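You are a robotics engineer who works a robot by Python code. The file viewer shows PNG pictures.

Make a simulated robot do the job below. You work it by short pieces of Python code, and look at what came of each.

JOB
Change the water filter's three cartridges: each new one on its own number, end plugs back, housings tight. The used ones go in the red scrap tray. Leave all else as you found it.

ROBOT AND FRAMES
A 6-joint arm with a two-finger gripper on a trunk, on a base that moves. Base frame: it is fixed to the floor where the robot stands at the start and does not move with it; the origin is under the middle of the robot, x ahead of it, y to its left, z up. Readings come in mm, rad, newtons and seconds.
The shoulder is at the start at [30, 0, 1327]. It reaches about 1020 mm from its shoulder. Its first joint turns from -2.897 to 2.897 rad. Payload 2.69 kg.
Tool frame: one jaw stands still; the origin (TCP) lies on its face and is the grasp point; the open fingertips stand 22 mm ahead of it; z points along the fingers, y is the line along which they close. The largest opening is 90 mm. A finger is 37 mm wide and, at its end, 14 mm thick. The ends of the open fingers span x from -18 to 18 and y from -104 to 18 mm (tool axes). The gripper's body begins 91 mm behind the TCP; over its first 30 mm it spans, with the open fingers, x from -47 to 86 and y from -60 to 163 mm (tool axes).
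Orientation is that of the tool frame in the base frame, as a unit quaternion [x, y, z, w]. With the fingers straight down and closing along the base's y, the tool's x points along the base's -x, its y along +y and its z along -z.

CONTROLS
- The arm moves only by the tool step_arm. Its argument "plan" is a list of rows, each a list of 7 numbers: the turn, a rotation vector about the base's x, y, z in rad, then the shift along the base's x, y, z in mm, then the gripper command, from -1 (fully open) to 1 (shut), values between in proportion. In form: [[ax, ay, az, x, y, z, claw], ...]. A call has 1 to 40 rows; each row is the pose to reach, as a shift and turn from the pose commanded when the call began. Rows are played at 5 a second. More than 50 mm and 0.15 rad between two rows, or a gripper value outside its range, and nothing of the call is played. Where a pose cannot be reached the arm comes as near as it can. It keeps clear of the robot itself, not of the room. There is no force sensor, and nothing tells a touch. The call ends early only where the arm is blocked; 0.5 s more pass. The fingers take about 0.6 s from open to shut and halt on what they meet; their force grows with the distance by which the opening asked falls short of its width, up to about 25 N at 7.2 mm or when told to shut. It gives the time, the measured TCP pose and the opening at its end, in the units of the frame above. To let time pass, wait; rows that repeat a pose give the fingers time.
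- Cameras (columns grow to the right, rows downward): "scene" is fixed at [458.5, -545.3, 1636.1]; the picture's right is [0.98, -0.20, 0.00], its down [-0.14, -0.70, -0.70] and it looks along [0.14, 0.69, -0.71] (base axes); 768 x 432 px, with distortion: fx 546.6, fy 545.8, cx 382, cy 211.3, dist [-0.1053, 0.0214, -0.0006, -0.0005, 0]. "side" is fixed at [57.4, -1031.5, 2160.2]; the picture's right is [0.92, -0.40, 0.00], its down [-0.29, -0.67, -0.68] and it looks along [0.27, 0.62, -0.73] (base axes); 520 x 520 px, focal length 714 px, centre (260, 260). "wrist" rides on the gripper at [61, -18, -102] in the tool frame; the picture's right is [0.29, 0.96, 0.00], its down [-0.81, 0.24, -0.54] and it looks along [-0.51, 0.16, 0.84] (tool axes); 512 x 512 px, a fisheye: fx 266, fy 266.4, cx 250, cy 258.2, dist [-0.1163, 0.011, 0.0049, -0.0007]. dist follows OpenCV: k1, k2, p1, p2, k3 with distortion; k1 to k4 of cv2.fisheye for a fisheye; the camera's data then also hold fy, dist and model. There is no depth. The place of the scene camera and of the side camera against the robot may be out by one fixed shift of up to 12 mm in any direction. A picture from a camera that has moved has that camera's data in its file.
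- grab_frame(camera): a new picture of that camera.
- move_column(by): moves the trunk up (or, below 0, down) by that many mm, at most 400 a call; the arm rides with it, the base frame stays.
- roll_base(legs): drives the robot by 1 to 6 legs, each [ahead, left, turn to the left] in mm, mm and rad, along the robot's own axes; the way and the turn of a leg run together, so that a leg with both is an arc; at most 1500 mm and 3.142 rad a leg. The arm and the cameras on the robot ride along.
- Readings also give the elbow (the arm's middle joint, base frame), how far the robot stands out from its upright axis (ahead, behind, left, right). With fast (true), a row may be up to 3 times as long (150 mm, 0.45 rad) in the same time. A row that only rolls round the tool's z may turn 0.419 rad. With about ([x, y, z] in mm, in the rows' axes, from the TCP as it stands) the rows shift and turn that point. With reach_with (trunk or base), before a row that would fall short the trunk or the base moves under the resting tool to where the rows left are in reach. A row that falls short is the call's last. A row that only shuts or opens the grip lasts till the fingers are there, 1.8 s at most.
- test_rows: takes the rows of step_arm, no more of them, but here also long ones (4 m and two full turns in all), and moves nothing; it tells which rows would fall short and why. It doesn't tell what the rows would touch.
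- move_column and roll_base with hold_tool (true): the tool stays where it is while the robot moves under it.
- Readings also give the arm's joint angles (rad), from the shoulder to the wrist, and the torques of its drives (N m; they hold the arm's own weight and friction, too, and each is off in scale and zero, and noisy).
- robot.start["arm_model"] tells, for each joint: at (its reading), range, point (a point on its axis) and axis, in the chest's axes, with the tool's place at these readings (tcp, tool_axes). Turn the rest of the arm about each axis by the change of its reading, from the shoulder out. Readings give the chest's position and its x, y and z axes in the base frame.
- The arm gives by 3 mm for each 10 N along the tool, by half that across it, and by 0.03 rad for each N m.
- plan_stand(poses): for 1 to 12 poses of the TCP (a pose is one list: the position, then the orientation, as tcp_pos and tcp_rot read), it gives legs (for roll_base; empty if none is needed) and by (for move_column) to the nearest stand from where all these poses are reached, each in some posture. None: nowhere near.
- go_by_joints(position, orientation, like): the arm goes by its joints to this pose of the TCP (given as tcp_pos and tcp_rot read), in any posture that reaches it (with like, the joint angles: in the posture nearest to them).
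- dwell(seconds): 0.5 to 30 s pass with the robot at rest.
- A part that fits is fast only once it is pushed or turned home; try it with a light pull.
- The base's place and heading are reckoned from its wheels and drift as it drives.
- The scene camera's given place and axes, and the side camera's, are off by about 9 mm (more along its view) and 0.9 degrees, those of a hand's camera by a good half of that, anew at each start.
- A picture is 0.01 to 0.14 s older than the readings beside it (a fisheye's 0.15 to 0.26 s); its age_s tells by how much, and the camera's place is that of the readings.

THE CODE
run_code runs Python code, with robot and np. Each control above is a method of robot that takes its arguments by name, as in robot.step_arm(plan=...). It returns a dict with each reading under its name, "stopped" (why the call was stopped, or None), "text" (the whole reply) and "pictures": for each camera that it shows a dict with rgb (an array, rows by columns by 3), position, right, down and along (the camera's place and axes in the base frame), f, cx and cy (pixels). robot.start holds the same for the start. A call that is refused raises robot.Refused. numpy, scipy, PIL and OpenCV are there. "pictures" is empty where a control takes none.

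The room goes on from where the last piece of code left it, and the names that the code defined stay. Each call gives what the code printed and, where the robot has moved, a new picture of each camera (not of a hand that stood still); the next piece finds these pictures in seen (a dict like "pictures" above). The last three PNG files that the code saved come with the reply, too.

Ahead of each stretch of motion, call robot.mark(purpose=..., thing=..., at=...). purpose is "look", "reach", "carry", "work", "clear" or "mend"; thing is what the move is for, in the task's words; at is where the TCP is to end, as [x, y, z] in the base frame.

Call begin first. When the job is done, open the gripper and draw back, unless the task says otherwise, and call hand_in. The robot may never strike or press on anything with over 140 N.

Request:
begin()

```text
The code runs in /workdir/runs/start0.
time: 0.0
tcp_pos: [337.0, -343.4, 1143.3]
tcp_rot: [0.001, 1.0, -0.001, -0.001]
finger_gap: 89.8
joint angles: [0.843, 0.459, 0.0, 2.091, 0.0, 0.59, -0.843]
joint torques: [0.4, -18.71, -1.45, -6.8, 0.03, 0.15, -0.2]
elbow: [174.0, -160.2, 1673.4]
trunk travel left (down, up): [-395.0, 145.0]
robot x, y, heading: [0.3, 0.5, -0.001]
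stands out: [412.0, 270.0, 270.0, 450.0]
chest position: [3.8, -1.7, 1325.4]
chest axes: [[1.0, 0.0, -0.002], [0.0, 1.0, 0.0018], [0.002, -0.0018, 1.0]]
at 0 s; pictures: scene, wrist, side
```

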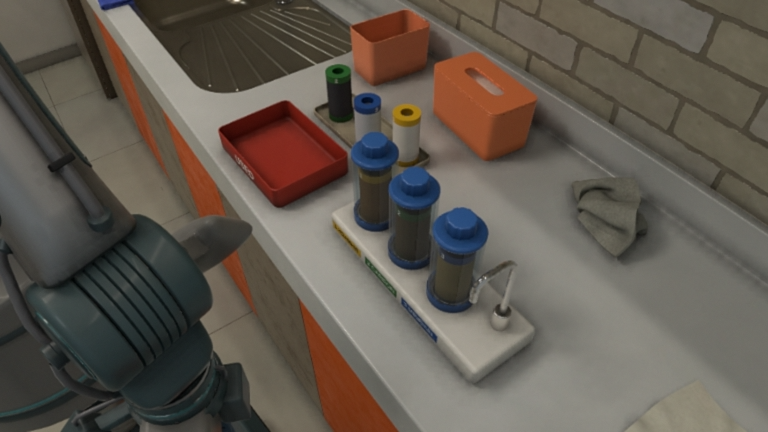

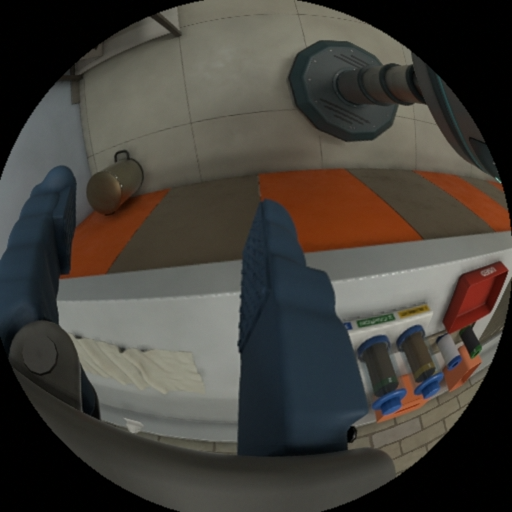

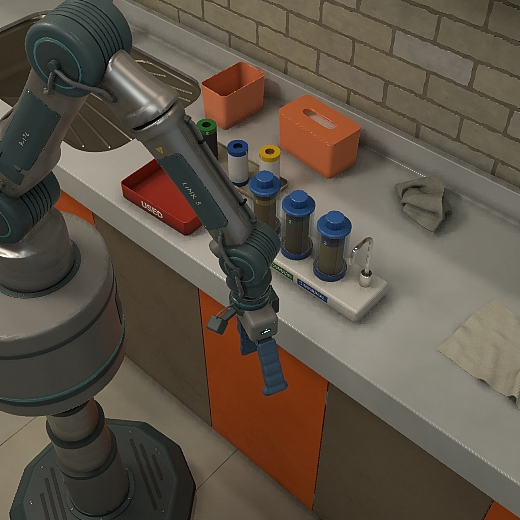

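```python
import numpy as np, cv2
from PIL import Image
s=robot.start
print({k:v for k,v in s.items() if k not in('pictures','text')})
for k,p in s['pictures'].items():
    print(k,{a:b for a,b in p.items() if a!='rgb'})
def crop(img,x0,y0,x1,y1,sc,name):
    Image.fromarray(img[y0:y1,x0:x1]).resize((int((x1-x0)*sc),int((y1-y0)*sc)),Image.BICUBIC).save(name)
P=s['pictures']
crop(P['scene']['rgb'],300,50,560,390,4,'a.png')
crop(P['side']['rgb'],170,100,400,330,5,'b.png')
crop(P['wrist']['rgb'],330,250,512,430,6,'c.png')
```

```text
{'stopped': None, 'time': 0.0, 'tcp_pos': [337.0, -343.4, 1143.3], 'tcp_rot': [0.001, 1.0, -0.001, -0.001], 'finger_gap': 89.8, 'joint angles': [0.843, 0.459, 0.0, 2.091, 0.0, 0.59, -0.843], 'joint torques': [0.4, -18.71, -1.45, -6.8, 0.03, 0.15, -0.2], 'elbow': [174.0, -160.2, 1673.4], 'trunk travel left (down, up)': [-395.0, 145.0], 'robot x, y, heading': [0.3, 0.5, -0.001], 'stands out': [412.0, 270.0, 270.0, 450.0], 'chest position': [3.8, -1.7, 1325.4], 'chest axes': [[1.0, 0.0, -0.002], [0.0, 1.0, 0.0018], [0.002, -0.0018, 1.0]], 'arm_model': {'at': [0.84247, 0.45937, 0.0, 2.09073, 0.00017, 0.5901, -0.84264], 'range': [[-2.86234, 2.86234], [-1.46608, 2.05949], [0.0, 0.0], [0.03491, 2.56563], [-2.86234, 2.86234], [-2.00713, 2.00713], [-3.00197, 3.00197]], 'point': [[27.7, 2.1, -172.4], [27.4, 2.4, 0.7], [63.0, -37.7, 109.9], [170.0, -157.6, 347.3], [236.4, -232.1, 270.2], [331.4, -338.4, 59.2], [331.6, -338.6, -10.8]], 'axis': [[0.002, -0.0018, -1.0], [0.7462, 0.6657, 0.0003], [0.0, 0.0, 0.0], [0.7462, 0.6657, 0.0003], [0.3728, -0.4176, -0.8286], [0.7464, 0.6655, 0.0004], [0.003, -0.0028, -1.0]], 'slides': [False, False, False, False, False, False, False], 'tcp': [332.1, -339.1, -178.8], 'tool_axes': [[-1.0, 0.0, -0.003], [0.0, 1.0, -0.0028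], [0.003, -0.0028, -1.0]]}}
scene {'position': array([ 458.5, -545.3, 1636.1]), 'right': array([ 0.98  , -0.1989,  0.    ]), 'down': array([-0.142 , -0.6994, -0.7005]), 'along': array([ 0.1394,  0.6865, -0.7137]), 'f': 546.6, 'cx': 382.0, 'cy': 211.3, 'fy': 545.8, 'dist': array([-0.1053,  0.0214, -0.0006, -0.0005,  0.    ]), 'model': 'radial', 'age_s': 0.04}
wrist {'position': array([ 276.2, -362.2, 1247.7]), 'right': array([-0.2883,  0.9575,  0.0017]), 'down': array([0.8087, 0.2425, 0.5359]), 'along': array([ 0.5127,  0.1559, -0.8442]), 'f': 266.0, 'cx': 250.0, 'cy': 258.2, 'fy': 266.4, 'dist': array([-0.1163,  0.011 ,  0.0049, -0.0007]), 'model': 'fisheye', 'age_s': 0.179}
side {'position': array([   57.4, -1031.5,  2160.2]), 'right': array([ 0.9163, -0.4004,  0.    ]), 'down': array([-0.294 , -0.6729, -0.6788]), 'along': array([ 0.2718,  0.622 , -0.7343]), 'f': 714.3, 'cx': 260.0, 'cy': 260.0, 'age_s': 0.052}
at 0 s; pictures: a.png, b.png, c.png
```

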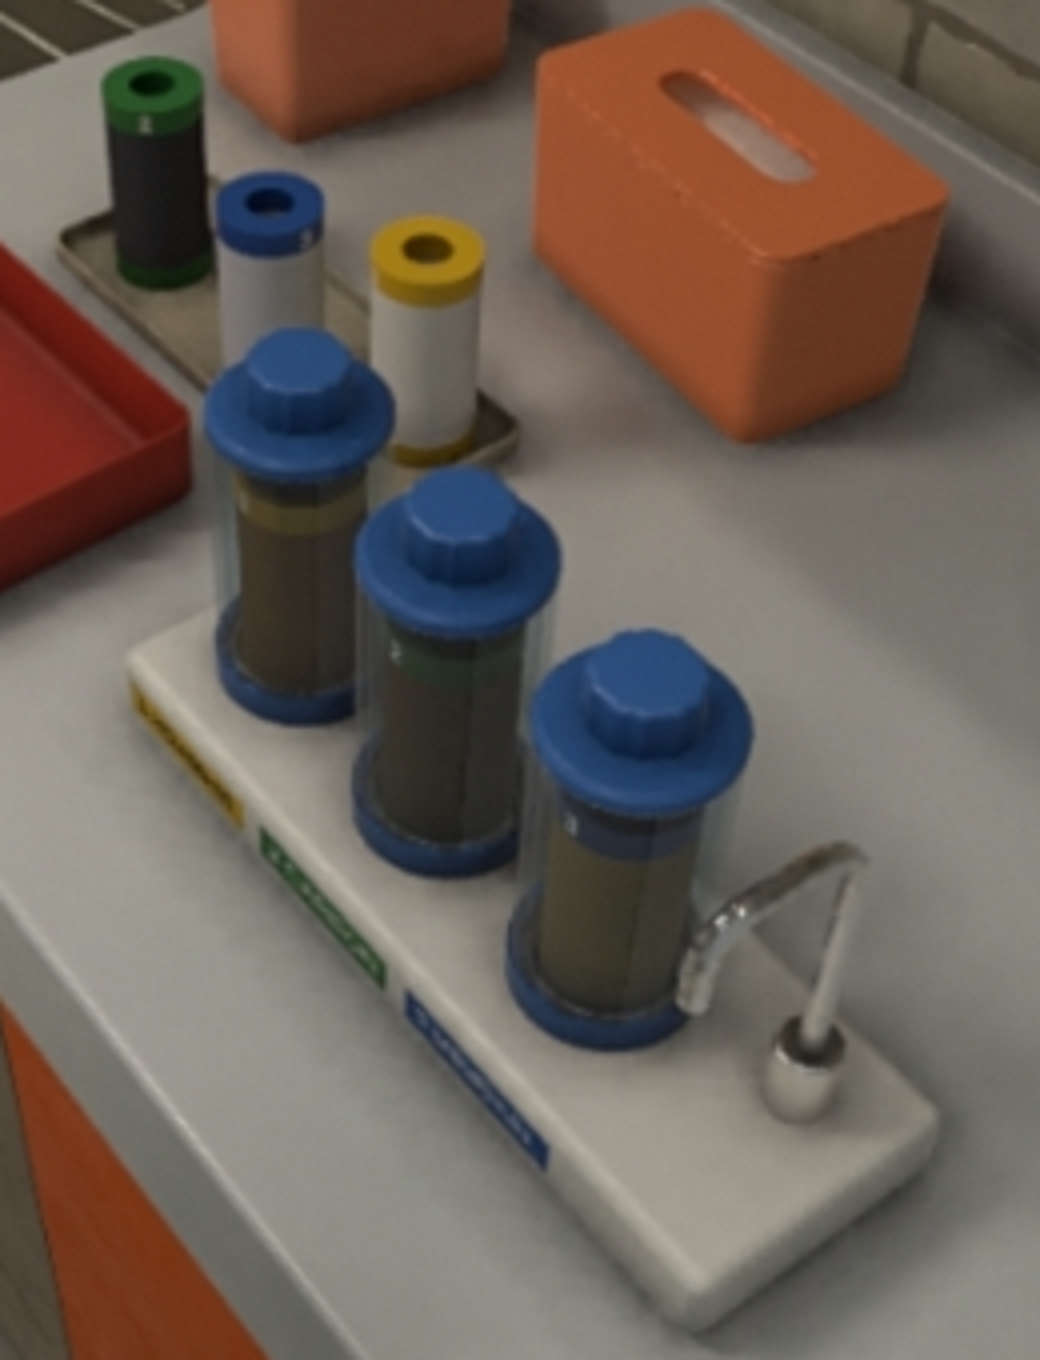

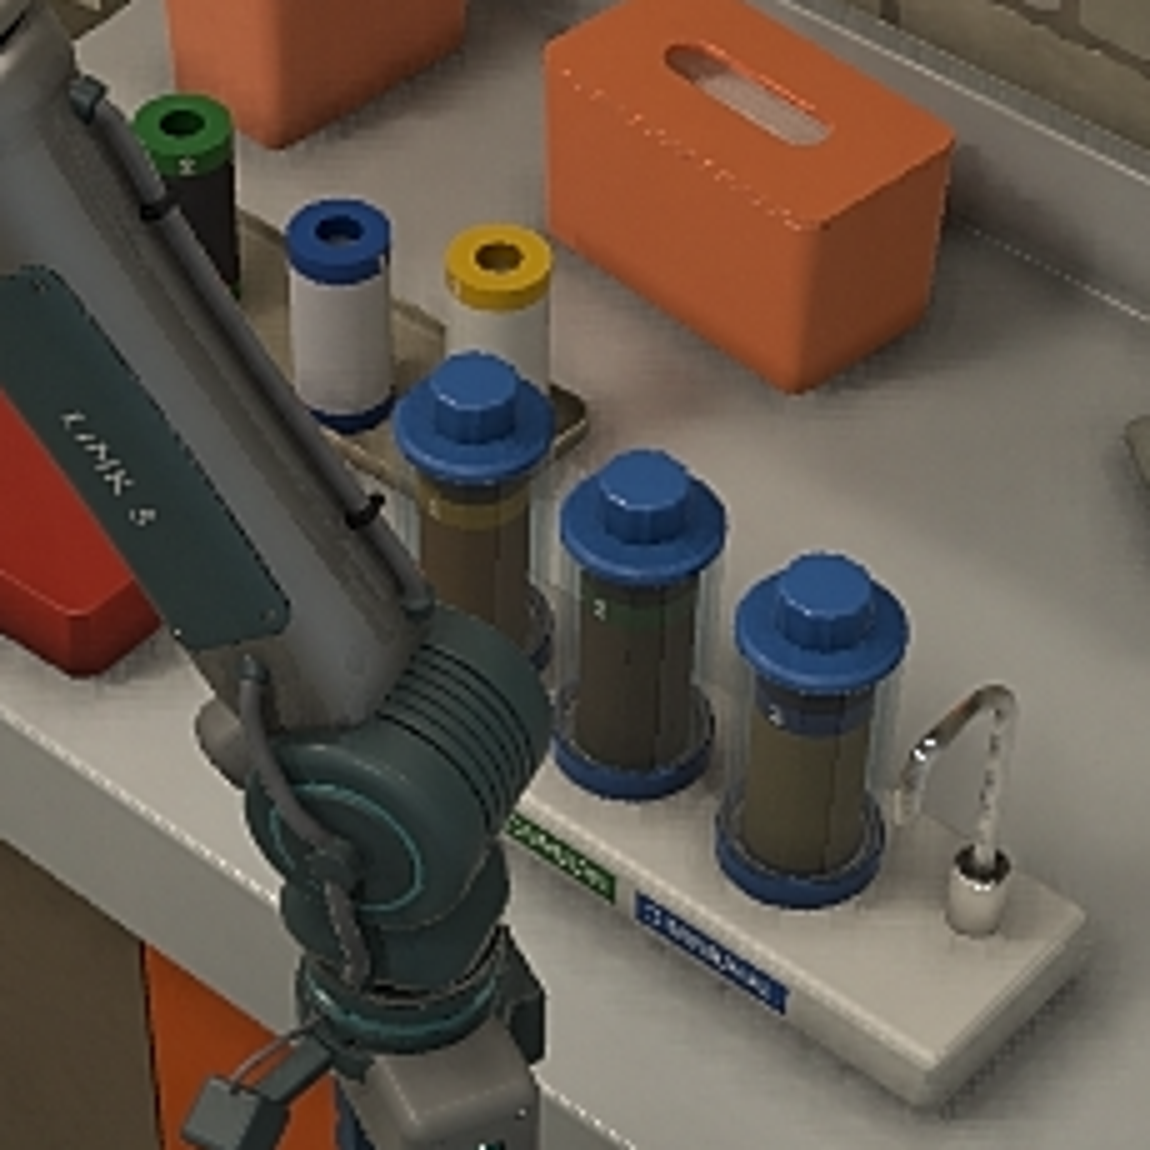

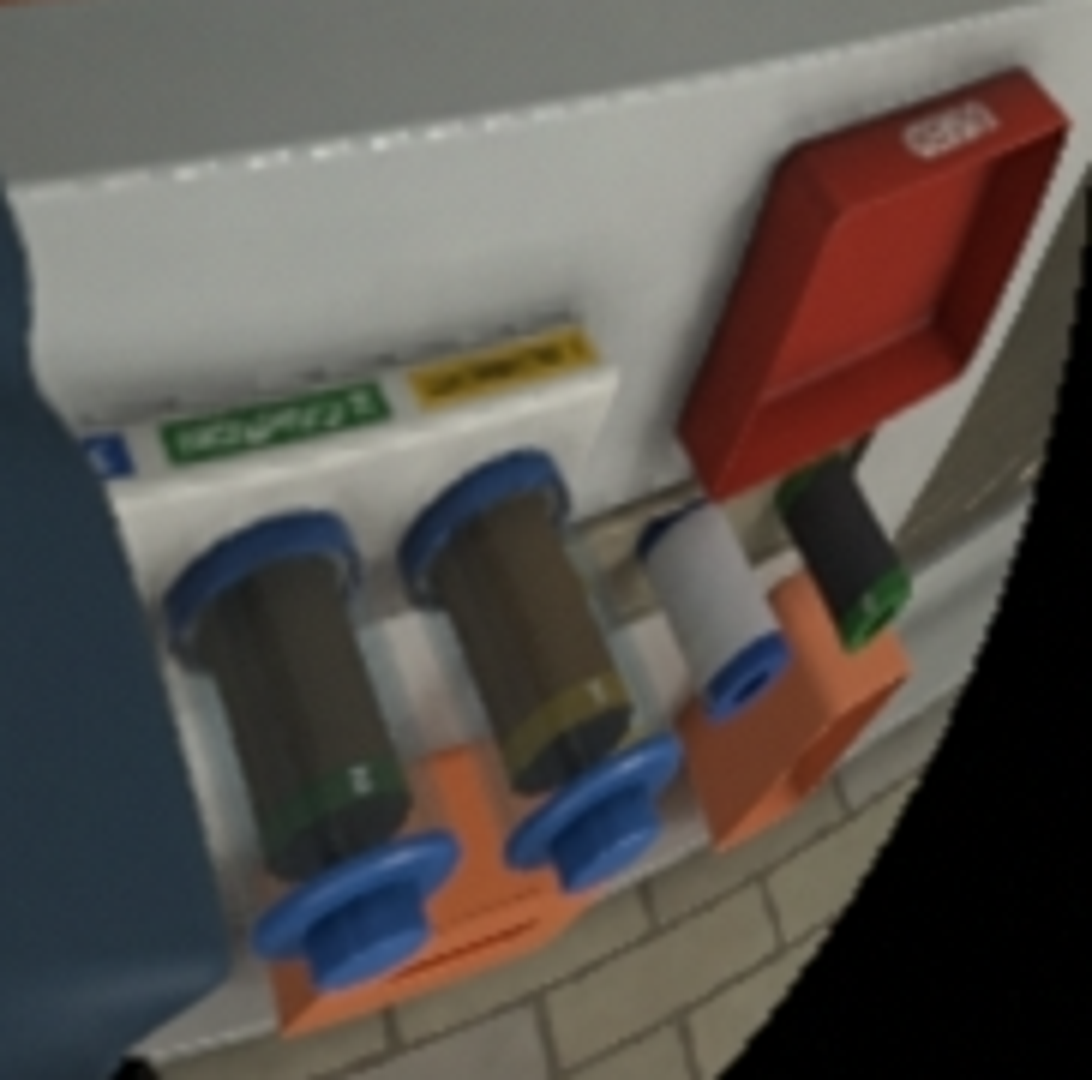

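```python
from scipy.spatial.transform import Rotation as Rot
from scipy.optimize import least_squares
def Rm(c): return np.array([c['right'],c['down'],c['along']],float)
def proj(c,X):
    X=np.atleast_2d(np.array(X,float)); q=(X-np.array(c['position']))@Rm(c).T
    x=q[:,0]/q[:,2]; y=q[:,1]/q[:,2]
    m=c.get('model'); fy=c.get('fy',c['f'])
    if m=='radial':
        k1,k2,p1,p2,k3=c['dist']; r2=x*x+y*y; g=1+k1*r2+k2*r2**2+k3*r2**3
        x,y=x*g+2*p1*x*y+p2*(r2+2*x*x), y*g+p1*(r2+2*y*y)+2*p2*x*y
    elif m=='fisheye':
        r=np.hypot(q[:,0],q[:,1]); th=np.arctan2(r,q[:,2]); k=c['dist']
        td=th*(1+k[0]*th**2+k[1]*th**4+k[2]*th**6+k[3]*th**8)
        x=q[:,0]/np.maximum(r,1e-9)*td; y=q[:,1]/np.maximum(r,1e-9)*td
    return np.stack([c['f']*x+c['cx'],fy*y+c['cy']],1)
def ray(c,uv):
    u,v=uv; fy=c.get('fy',c['f']); x=(u-c['cx'])/c['f']; y=(v-c['cy'])/fy; m=c.get('model')
    if m=='radial':
        K=np.array([[c['f'],0,c['cx']],[0,fy,c['cy']],[0,0,1]])
        x,y=cv2.undistortPointsIter(np.array([[[u,v]]],float),K,np.array(c['dist']),None,None,(3,50,1e-10))[0,0]; d=np.array([x,y,1])
    elif m=='fisheye':
        td=np.hypot(x,y); th=td; k=c['dist']
        for i in range(30):
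            f=th*(1+k[0]*th**2+k[1]*th**4+k[2]*th**6+k[3]*th**8)-td
            th-=f/(1+3*k[0]*th**2+5*k[1]*th**4+7*k[2]*th**6+9*k[3]*th**8)
        d=np.array([np.sin(th)*x/max(td,1e-9),np.sin(th)*y/max(td,1e-9),np.cos(th)])
    else: d=np.array([x,y,1])
    d=Rm(c).T@d; return d/np.linalg.norm(d)
def tri(obs):
    A=np.zeros((3,3)); b=np.zeros(3)
    for c,uv in obs:
        d=ray(c,uv); M=np.eye(3)-np.outer(d,d); A+=M; b+=M@np.array(c['position'])
    X=np.linalg.solve(A,b)
    return X.round(1),[ (proj(c,X)[0]-uv).round(1) for c,uv in obs]
def onz(c,uv,z):
    d=ray(c,uv); p=np.array(c['position']); return (p+d*(z-p[2])/d[2]).round(1)
S0,D0,W0=P['scene'],P['side'],P['wrist']
a=lambda x,y:(300+x/4-.5,50+y/4-.5); b=lambda x,y:(170+x/5-.5,100+y/5-.5); c_=lambda x,y:(330+x/6-.5,250+y/6-.5)
pts={'k1':[(S0,a(298,361)),(D0,b(473,382)),(W0,c_(618,858))],
'k2':[(S0,a(461,505)),(D0,b(643,482)),(W0,c_(368,962))],
'k3':[(S0,a(646,671)),(D0,b(825,587))],
'nY':[(S0,a(428,249)),(D0,b(499,257))],
'nB':[(S0,a(270,202)),(D0,b(339,230)),(W0,c_(750,686))],
'nG':[(S0,a(153,84)),(D0,b(183,123)),(W0,c_(880,618))],
'basecorner_top':[(S0,a(698,1288)),(D0,b(932,1065))],
'basecorner_top2':[(S0,a(938,1113)),(D0,b(1085,912))],
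'basecornerL':[(S0,a(128,655)),(W0,c_(614,372))],
'tissue bot':[(S0,a(748,442)),(D0,b(795,392))],
'tub bot':[(S0,a(294,141)),(D0,b(274,149))],
'tap top':[(S0,a(850,850)),(D0,b(1000,692))],
'tap tip':[(S0,a(695,1005)),(D0,b(903,820))],
}
for k,o in pts.items():
    print(k,tri(o), tri(o[:2])[0])
```

```text
k1 (array([ 570.9,  114.1, 1103.1]), [array([-5.5,  4.9]), array([ 1.1, -5.5]), array([-2.5,  0. ])]) [ 580.7  137.7 1079.5]
k2 (array([ 614.5,   19.9, 1102.3]), [array([-4.8,  5.5]), array([ 2.3, -5. ]), array([-0.7, -0.7])]) [ 633.7   66.7 1055.2]
k3 (array([ 698.9,    8. , 1010.7]), [array([0.6, 4.8]), array([-0.9, -3.2])]) [ 698.9    8.  1010.7]
nY (array([ 673.4,  305.5, 1003.5]), [array([-3.4,  6.4]), array([ 1.9, -5.1])]) [ 673.4  305.5 1003.5]
nB (array([ 601.2,  354.1, 1010.1]), [array([-4.6,  5.5]), array([ 0.9, -5.5]), array([-1.6,  0.6])]) [ 605.1  358.6 1004.6]
nG (array([ 557.9,  470.8, 1012.5]), [array([-4.9,  5.8]), array([ 0.6, -5.6]), array([-1.7,  1.1])]) [ 560.9  467.5 1012.9]
basecorner_top (array([ 684.4, -162.4,  844.7]), [array([-0.8, -0.6]), array([0.6, 0.3])]) [ 684.4 -162.4  844.7]
basecorner_top2 (array([825.7, -80.5, 802.1]), [array([-2.6, -1. ]), array([1.9, 0.4])]) [825.7 -80.5 802.1]
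basecornerL (array([507.2, 177.2, 901.2]), [array([-0.5, -0.6]), array([-0.5,  0. ])]) [507.2 177.2 901.2]
tissue bot (array([867.3, 321.5, 833.8]), [array([-3.1,  5.9]), array([ 1.8, -5. ])]) [867.3 321.5 833.8]
tub bot (array([655.4, 581. , 892.3]), [array([-3.7,  6.3]), array([ 2.4, -5.7])]) [655.4 581.  892.3]
tap top (array([792.8, -15.6, 915. ]), [array([0.3, 0.4]), array([-0.3, -0.2])]) [792.8 -15.6 915. ]
tap tip (array([ 690. , -100.8,  951.4]), [array([-0.2, -0.2]), array([0.2, 0.1])]) [ 690.  -100.8  951.4]
at 0 s; pictures: none, as the robot has not moved
```

```python
crop(S0['rgb'],200,0,460,220,5,'a.png')
crop(D0['rgb'],100,50,320,420,4,'b.png')
crop(W0['rgb'],0,140,512,512,2.5,'c.png')
```

```text
at 0 s; pictures: a.png, b.png, c.png
```

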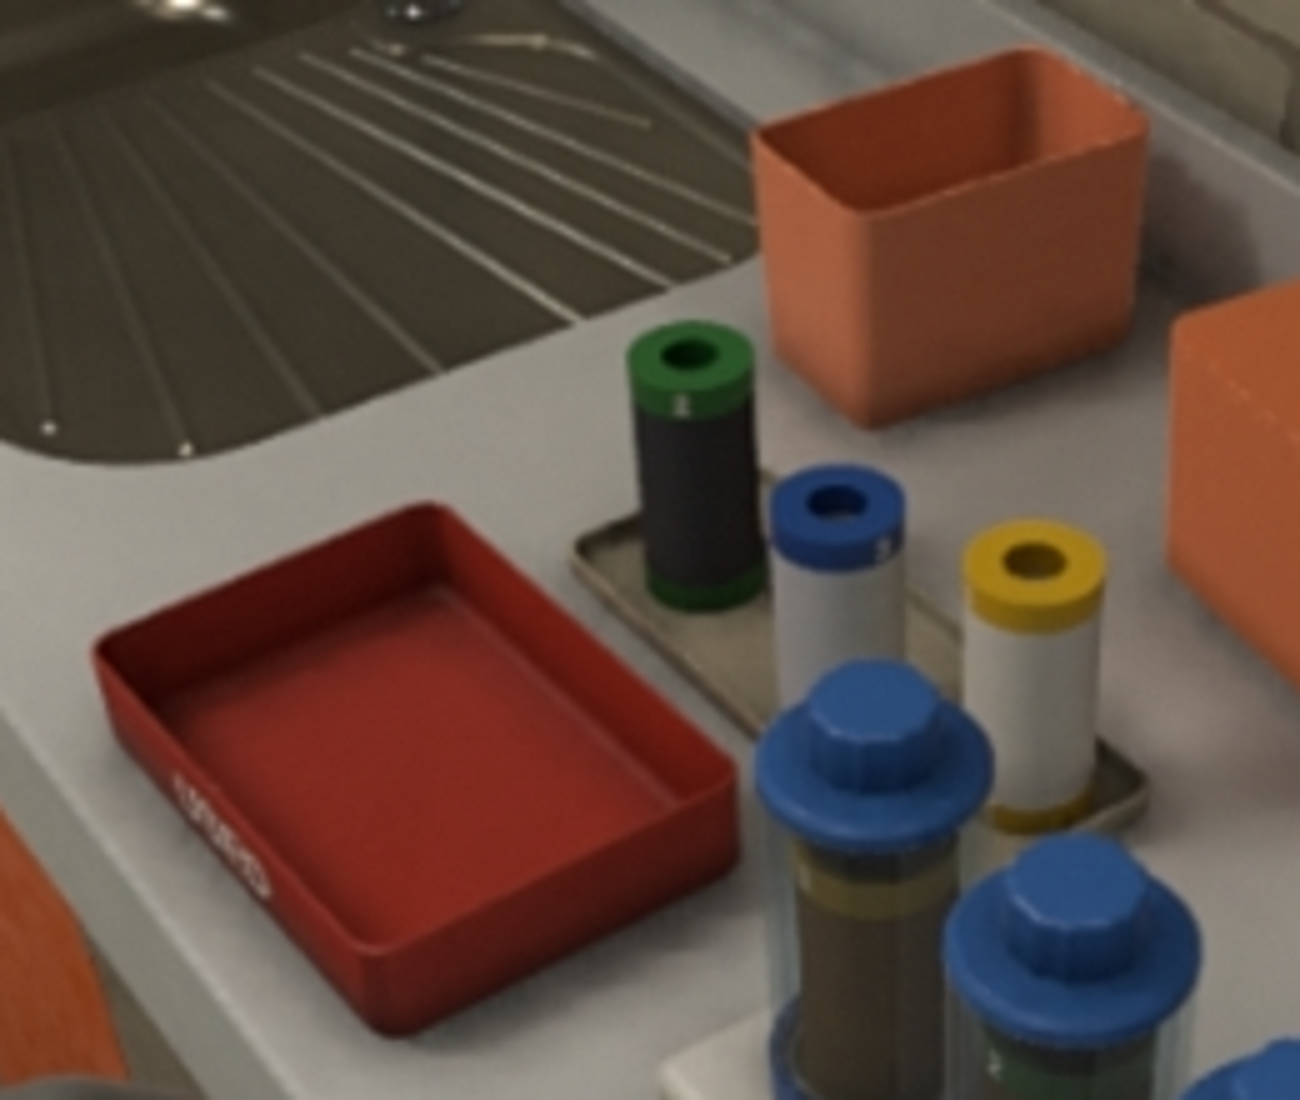

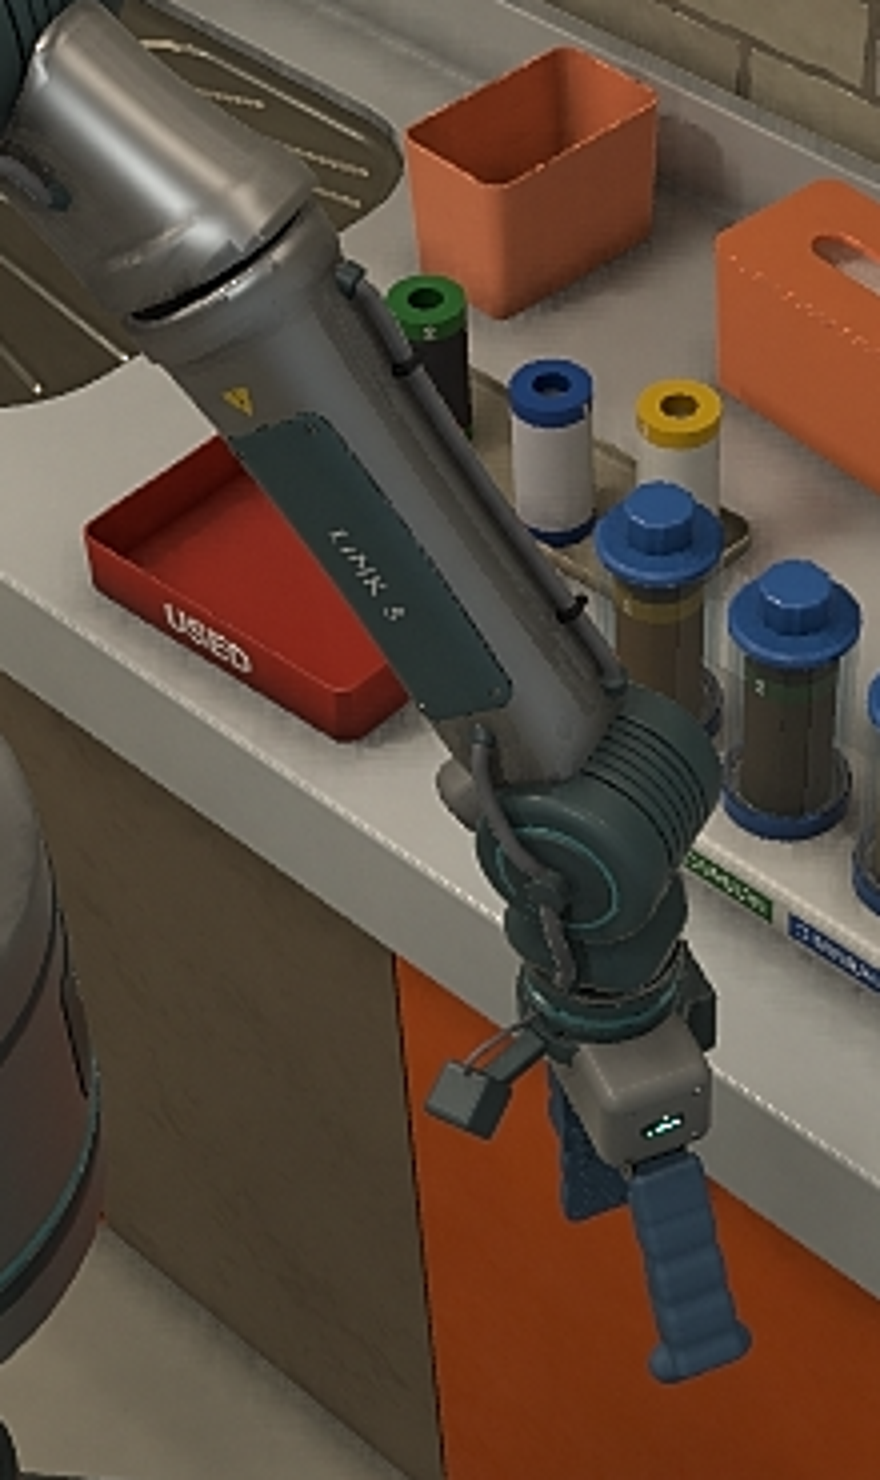

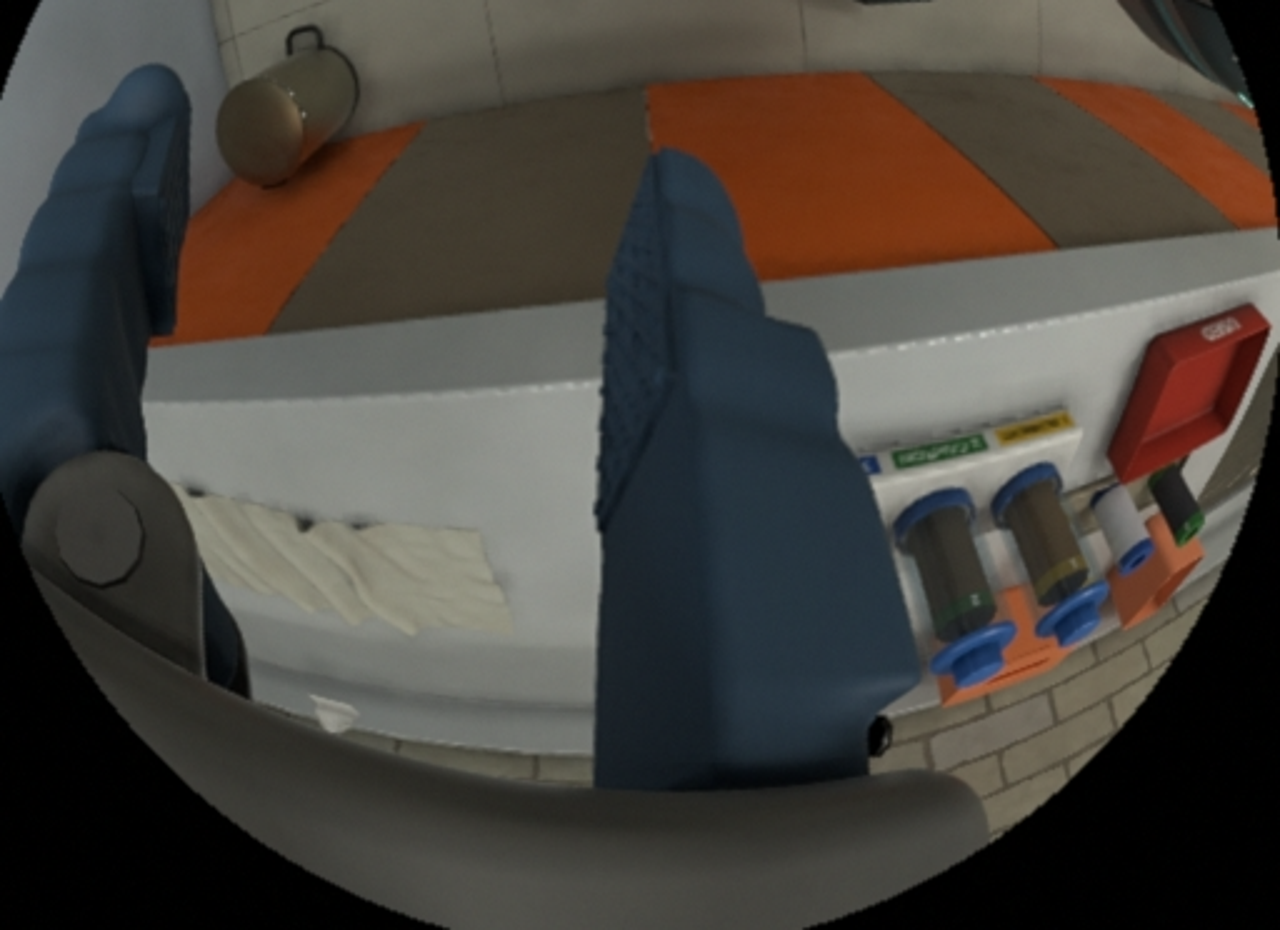

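```python
def adj(c,p):
    c=dict(c); R=Rot.from_rotvec(p[3:6]).as_matrix()
    c['position']=np.array(c['position'])+p[:3]
    for k in('right','down','along'): c[k]=R@np.array(c[k])
    return c
a2=lambda x,y:(200+x/5-.5,y/5-.5); b2=lambda x,y:(100+x/4-.5,50+y/4-.5); c2=lambda x,y:(x/2.5-.5,140+y/2.5-.5)
O={'k1':{'S':a(298,361),'D':b(473,382),'W':c_(615,864)},
'k2':{'S':a(461,505),'D':b(643,482),'W':c_(366,964)},
'k3':{'S':a(646,671),'D':b(825,587)},
'nY':{'S':a(428,249),'D':b(499,257)},
'nB':{'S':a(270,202),'D':b(339,230),'W':c_(750,686)},
'nG':{'S':a(153,84),'D':b(183,123),'W':c_(882,618)},
'bc1':{'S':a(698,1288),'D':b(932,1065)},
'bc2':{'S':a(938,1113),'D':b(1085,912)},
'bcL':{'S':a(128,655),'W':c_(614,372)},
'tis':{'S':a(748,442),'D':b(795,392)},
'tub':{'S':a(294,141),'D':b(274,149)},
'tubT':{'S':a2(862,212),'D':b2(497,183),'W':c_(822,718)},
'r1':{'S':a2(97,648),'D':b2(86,531),'W':c_(1067,122)},
'r2':{'S':a2(378,950),'D':b2(340,690),'W':c_(843,210)},
'r3':{'S':a2(736,772),'W':c_(715,500)},
'r4':{'S':a2(430,502),'W':c_(962,378)},
'r2b':{'S':a2(395,1036),'D':b2(345,740),'W':c_(790,152)},
'door':{'S':(300.5,301),'D':b2(396,955),'W':c2(1057,246)},
'labG':{'S':a(386,990),'D':b(615,903),'W':c_(168,463)},
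'cloth':{'S':(698,380),'D':(473.5,298.5),'W':c2(513,630)},
}
names=list(O); cams={'S':S0,'D':D0,'W':W0}
X0=np.array([tri([(cams[k],uv) for k,uv in O[n].items()])[0] for n in names])
def res(p):
    cs={k:adj(cams[k],p[6*i:6*i+6]) for i,k in enumerate('SDW')}
    X=dict(zip(names,p[18:].reshape(-1,3))); r=[]
    for n in names:
        for k,uv in O[n].items(): r+=list((proj(cs[k],X[n])[0]-uv)/0.7)
    for i,(sp,sr) in enumerate([(9,.011),(9,.011),(3,.006)]):
        r+=list(p[6*i:6*i+3]/sp)+list(p[6*i+3:6*i+6]/sr)
    for g in(['k1','k2','k3'],['nY','nB','nG'],['bc1','bc2','bcL'],['r1','r2','r3','r4'],['tis','tub','r2b','cloth']):
        z=np.array([X[n][2] for n in g]); r+=list((z-z.mean())/1.5)
    r+=list((X['k1']+X['k3']-2*X['k2'])/1)
    return np.array(r)
sol=least_squares(res,np.r_[np.zeros(18),X0.ravel()],loss='soft_l1',x_scale='jac')
print(sol.x[:18].reshape(3,6).round(4),sol.cost)
for n,x in zip(names,sol.x[18:].reshape(-1,3)): print(n,x.round(1))
print(res(sol.x).round(1))
```

```text
[[-7.3853e+00  3.3040e+00 -9.3936e+00 -2.8000e-03  2.8300e-02 -2.0000e-03]
 [-8.9000e-02  1.9200e-01  5.1170e+00  7.0000e-03  1.2900e-02 -8.4000e-03]
 [ 6.5980e-01 -3.6860e-01  2.2850e-01  3.0000e-04 -3.3000e-03  3.2000e-03]] 85.51948266741721
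k1 [ 554.7   93.5 1115.3]
k2 [ 594.4    1.9 1115.3]
k3 [ 633.8  -89.5 1115.5]
nY [ 649.5  277.2 1022. ]
nB [ 584.5  332.4 1022. ]
nG [ 544.4  452.7 1021.8]
bc1 [ 627.1 -218.   942.9]
bc2 [ 733.3 -171.2  943. ]
bcL [479.3 123.  942.9]
tis [806.4 238.7 904.7]
tub [635.  559.8 904.7]
tubT [ 637.6  556.1 1020.3]
r1 [284.2 406.  951.3]
r2 [385.1 198.4 950.5]
r3 [529.1 266.2 951.3]
r4 [428.5 478.  951.6]
r2b [385.1 200.5 904.5]
door [397.7 181.4 710.8]
labG [549.3 -72.  942.1]
cloth [ 947.2 -289.9  904.9]
[ -0.3  -0.3   0.8   0.4  -0.8  -0.1  -0.5  -0.3   0.6   0.1   1.9  -0.
   0.6   0.2  -0.4   0.1   0.2  -0.2  -0.2   0.3   0.2  -0.1  -0.2   0.2
   0.   -0.   -0.1   0.1  -0.6  -0.1  -0.8   0.5   0.6   0.4  -1.9  -0.5
   0.6   0.   -1.3   0.1   0.4   0.5   2.2   0.2   0.   -0.4   0.    0.5
  -0.1   0.4   0.1  -0.6   0.7  -0.1  -0.2   0.4   2.3   0.1   0.4   0.8
  -1.   -0.2   0.4   0.6  -1.2   0.5  -0.1  -0.6  -0.6   2.5   0.1  -0.
   0.   -0.2   0.8   0.    0.7  -1.3  -0.3   0.2   0.2  -0.3  -0.1   0.2
  -0.7 -35.1   1.1   0.3  -1.9  -0.6  -0.8  -0.3   0.9  -3.   -1.7  -1.
  -0.7  -0.2  26.5   0.7   0.3   0.5  -0.8   0.4  -1.   -0.3   2.6  -0.2
  -0.    0.    0.6   0.6   1.2  -0.8   0.2  -0.1   0.1   0.1  -0.5   0.5
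  -0.   -0.    0.1   0.    0.   -0.1  -0.    0.1  -0.    0.1  -0.4   0.1
   0.3  -0.    0.   -0.1   0.1  -0.3   0.3   0.1]
at 0 s; pictures: none, as the robot has not moved
```

```python
Sc=adj(S0,sol.x[:6]); Dc=adj(D0,sol.x[6:12])
def toolcam(r,c):
    R=Rot.from_quat(r['tcp_rot']).as_matrix(); t=np.array(r['tcp_pos']); d=dict(c)
    d['position']=R.T@(np.array(c['position'])-t)
    for k in('right','down','along'): d[k]=R.T@np.array(c[k])
    return d
WT=toolcam(s,W0); print({k:np.round(WT[k],4) for k in('position','right','down','along')})
WTn=dict(WT); WTn['position']=np.array([61,-18,-102.])
def onx(c,uv,x):
    d=ray(c,uv); p=np.array(c['position']); return (p+d*(x-p[0])/d[0]).round(1)
for n,uv in dict(pivot=c2(98,538),mtip=c2(160,65),mpadlo=c2(187,110),mpadhi=c2(160,195),mpadhi2=c2(135,193),ftip=c2(662,150),fpadhi=c2(670,372),fstep=c2(765,315),fstep2=c2(815,330),fback=c2(918,680)).items():
    print(n,onx(WTn,uv,18),onx(WTn,uv,24))
print(onx(WTn,c2(601,528),-18),onx(WTn,c2(607,290),-18),onx(WTn,c2(173,333),-18),onx(WTn,c2(188,215),-18))
import inspect
print([m for m in dir(robot) if not m.startswith('_')])
```

```text
{'position': array([  60.9707,  -19.1304, -104.2403]), 'right': array([ 0.2902,  0.9569, -0.003 ]), 'down': array([-0.8071,  0.243 , -0.538 ]), 'along': array([-0.5141,  0.1586,  0.8429])}
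pivot [ 18.  -47.7 -85.6] [ 24.  -43.6 -87.9]
mtip [  18.  -117.9   17.4] [  24.  -103.9    0.7]
mpadlo [ 18.  -89.8  -5.6] [ 24.  -79.8 -19.1]
mpadhi [ 18.  -72.7 -35.9] [ 24.  -65.1 -45.1]
mpadhi2 [ 18.  -77.5 -37.1] [ 24.  -69.2 -46.1]
ftip [18.   3.3 29.2] [24.   0.3 10.9]
fpadhi [ 18.    0.3 -44.7] [ 24.   -2.3 -52.7]
fstep [ 18.   15.4 -27.1] [ 24.   10.8 -37.5]
fstep2 [ 18.   23.5 -27.6] [ 24.   17.7 -38. ]
fback [ 18.   22.6 -83.2] [ 24.   16.9 -85.8]
[-18.    2.1 -40.1] [-18.    1.7  28.3] [-18.  -82.  -24.9] [ -18.  -103.9   14.2]
['Refused', 'start']
at 0 s; pictures: none, as the robot has not moved
```

```python
R0=np.diag([-1.,1,-1])
def Rt(psi): return Rot.from_rotvec([0,0,psi]).as_matrix()@R0
def ty(psi): return np.array([-np.sin(psi),np.cos(psi),0])
def tx(psi): return np.array([-np.cos(psi),-np.sin(psi),0])
def G(mm): return float(np.clip(1-2*mm/90,-1,1))
cmd=dict(p=np.array(s['tcp_pos']),psi=0.0,g=-1.0)
LOG=[]
def show(r):
    R=Rot.from_quat(r['tcp_rot']).as_matrix()
    e=Rot.from_matrix(R@Rt(cmd['psi']).T).as_rotvec()
    print('t',r['time'],'stop',r['stopped'],'tcp',r['tcp_pos'],'err',(np.array(r['tcp_pos'])-cmd['p']).round(1),'rot err',e.round(3),'gap',r['finger_gap'])
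    print('   q',r['joint angles'],'tau',r['joint torques'])
def path(wps,v=40,w=0.14,sm=3):
    # wps: (p,psi,g) ; returns smooth rows [x,y,z,psi,g]
    Q=np.array([np.r_[cmd['p'],cmd['psi'],cmd['g']]]+[np.r_[q[0],q[1],q[2]] for q in wps])
    T=[0]
    for i,q in enumerate(wps):
        vv=q[3] if len(q)>3 else v
        d=Q[i+1]-Q[i]; T.append(T[-1]+max(np.linalg.norm(d[:3])/vv,abs(d[3])/w,0.3))
    n=int(np.ceil(T[-1])); t=np.arange(-sm,n+sm+1)*T[-1]/n
    Y=np.stack([np.interp(t,T,Q[:,k]) for k in range(5)],1)
    Y=np.stack([np.convolve(Y[:,k],np.ones(sm)/sm,'valid') for k in range(5)],1)
    return Y[2:2+n+sm-1]
def rows_of(Y): return [[0,0,float(y[3]-cmd['psi']),*map(float,y[:3]-cmd['p']),float(np.clip(y[4],-1,1))] for y in Y]
def play(Y,**kw):
    global last
    Y=np.array(Y)
    for i in range(0,len(Y),40):
        Z=Y[i:i+40]; r=robot.step_arm(plan=rows_of(Z),**kw)
        cmd.update(p=Z[-1,:3].copy(),psi=float(Z[-1,3]),g=float(Z[-1,4])); last=r; LOG.append((dict(cmd),{k:v for k,v in r.items() if k!='pictures'})); show(r)
        if r['stopped']: print(r['text']); break
    return r
def go(wps,**kw): return play(path(wps,**kw))
VIEWS={}
def snap(name,cams=('wrist',)):
    out={}
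    for cn in cams:
        r=robot.grab_frame(camera=cn); out[cn]=r['pictures'][cn]; out['r']={k:v for k,v in r.items() if k!='pictures'}
    out['cmd']=dict(cmd); VIEWS[name]=out; return out
Y=path([((400,-260,1215),-0.45,G(75)),((490,-100,1250),-1.2,G(58))])
print(Y.round(2))
print(robot.test_rows(plan=rows_of(Y))['text'])
robot.mark(purpose='reach',thing='housing 1',at=[563,76,1125])
r=play(Y)
v=snap('A',('wrist','scene','side'))
print(v['r']); print({k:np.round(x,4) for k,x in toolcam(v['r'],v['wrist']).items() if k in('position','right','down','along')})
crop(v['wrist']['rgb'],0,0,512,512,2.5,'a.png')
```

```text
[[ 3.43220e+02 -3.35160e+02  1.15038e+03 -4.00000e-02 -9.70000e-01]
 [ 3.55670e+02 -3.18690e+02  1.16454e+03 -1.30000e-01 -9.00000e-01]
 [ 3.74330e+02 -2.93980e+02  1.18579e+03 -2.70000e-01 -8.00000e-01]
 [ 3.92440e+02 -2.68490e+02  1.20390e+03 -4.00000e-01 -7.10000e-01]
 [ 4.09670e+02 -2.41760e+02  1.21701e+03 -5.30000e-01 -6.30000e-01]
 [ 4.26000e+02 -2.13780e+02  1.22511e+03 -6.70000e-01 -5.60000e-01]
 [ 4.42000e+02 -1.85330e+02  1.23133e+03 -8.00000e-01 -4.90000e-01]
 [ 4.58000e+02 -1.56890e+02  1.23756e+03 -9.30000e-01 -4.20000e-01]
 [ 4.74000e+02 -1.28440e+02  1.24378e+03 -1.07000e+00 -3.60000e-01]
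 [ 4.84670e+02 -1.09480e+02  1.24793e+03 -1.16000e+00 -3.10000e-01]
 [ 4.90000e+02 -1.00000e+02  1.25000e+03 -1.20000e+00 -2.90000e-01]]
every row is in reach
t 3.4 stop None tcp [489.4, -98.1, 1252.7] err [-0.6  1.9  2.7] rot err [ 0.002  0.006 -0.001] gap 58.3
   q [0.211, 0.295, 0.0, 1.977, -0.002, 0.873, 0.991] tau [0.66, -17.58, -1.15, -8.67, -0.03, -0.08, -0.19]
{'stopped': None, 'text': 'taken', 'taken': ''}
Traceback (most recent call last):
  File "code6", line 47, in <module>
    print(v['r']); print({k:np.round(x,4) for k,x in toolcam(v['r'],v['wrist']).items() if k in('position','right','down','along')})
                                                     ~~~~~~~^^^^^^^^^^^^^^^^^^^
  File "code5", line 4, in toolcam
    R=Rot.from_quat(r['tcp_rot']).as_matrix(); t=np.array(r['tcp_pos']); d=dict(c)
                    ~^^^^^^^^^^^
KeyError: 'tcp_rot'
at 3 s; pictures: scene, wrist, side
```

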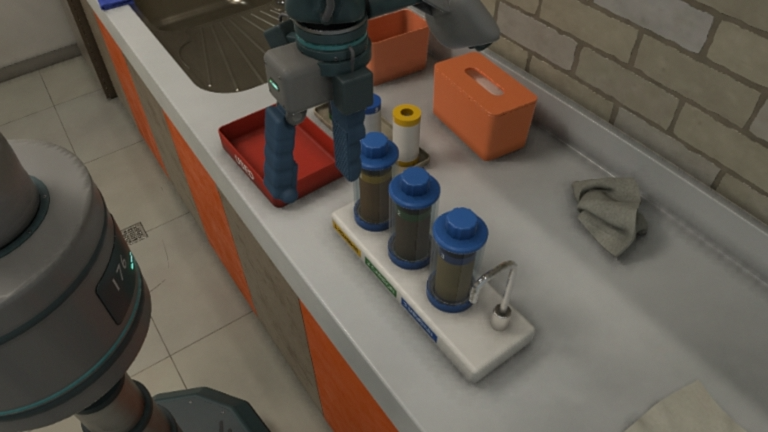

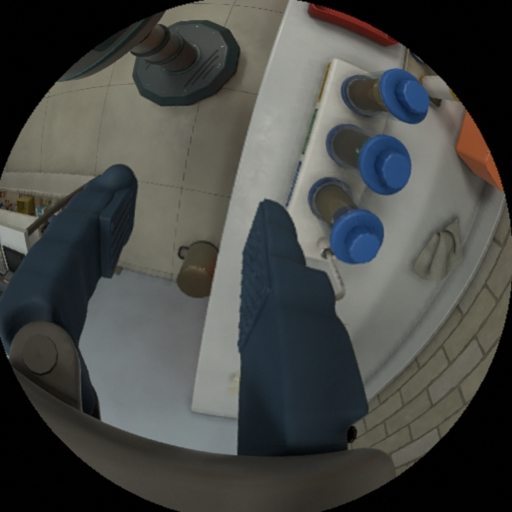

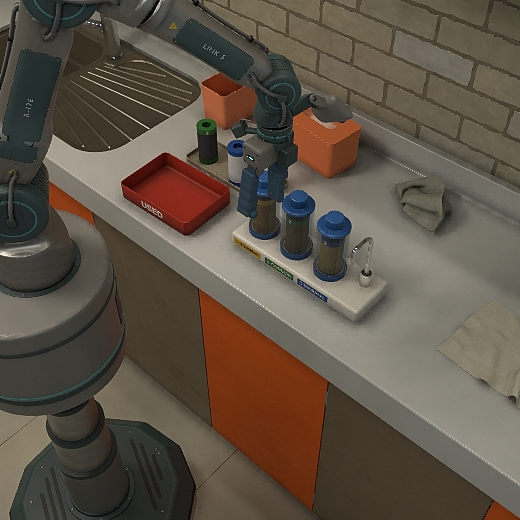

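```python
def snap(name,cams=('wrist',)):
    out={cn:robot.grab_frame(camera=cn)['pictures'][cn] for cn in cams}
    out['r']={k:v for k,v in last.items() if k!='pictures'}; out['cmd']=dict(cmd); VIEWS[name]=out; return out
v=VIEWS['A']; v['r']={k:x for k,x in last.items() if k!='pictures'}
print(v['r']['text']); print(last['pictures'].keys())
print({k:np.round(x,4) for k,x in toolcam(v['r'],v['wrist']).items() if k in('position','right','down','along')})
print(v['wrist']['position'],seen['wrist']['position'])
crop(v['wrist']['rgb'],280,30,500,310,5,'a.png')
crop(v['scene']['rgb'],230,0,520,230,4,'b.png')
crop(v['side']['rgb'],190,50,390,250,5,'c.png')
```

```text
time: 3.4
tcp_pos: [489.4, -98.1, 1252.7]
tcp_rot: [0.565, 0.825, -0.001, -0.003]
finger_gap: 58.3
joint angles: [0.211, 0.295, 0.0, 1.977, -0.002, 0.873, 0.991]
joint torques: [0.66, -17.58, -1.15, -8.67, -0.03, -0.08, -0.19]
elbow: [182.6, -31.9, 1703.1]
joints allow a turn about the tool's z of: [1.92, -4.014]
trunk travel left (down, up): [-395.0, 145.0]
robot x, y, heading: [0.3, 0.5, -0.001]
stands out: [666.0, 270.0, 270.0, 270.0]
chest position: [3.4, -0.0, 1324.9]
chest axes: [[1.0, 0.0, -0.0025], [0.0, 1.0, 0.0005], [0.0025, -0.0005, 1.0]]
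dict_keys([])
{'position': array([  60.0758,  -19.7424, -102.173 ]), 'right': array([0.2886, 0.9575, 0.0014]), 'down': array([-0.8069,  0.244 , -0.5379]), 'along': array([-0.5153,  0.1542,  0.8431])}
[ 449.9  -49.4 1355.2] [ 449.9  -49.4 1355.2]
at 3 s; pictures: a.png, b.png, c.png
```

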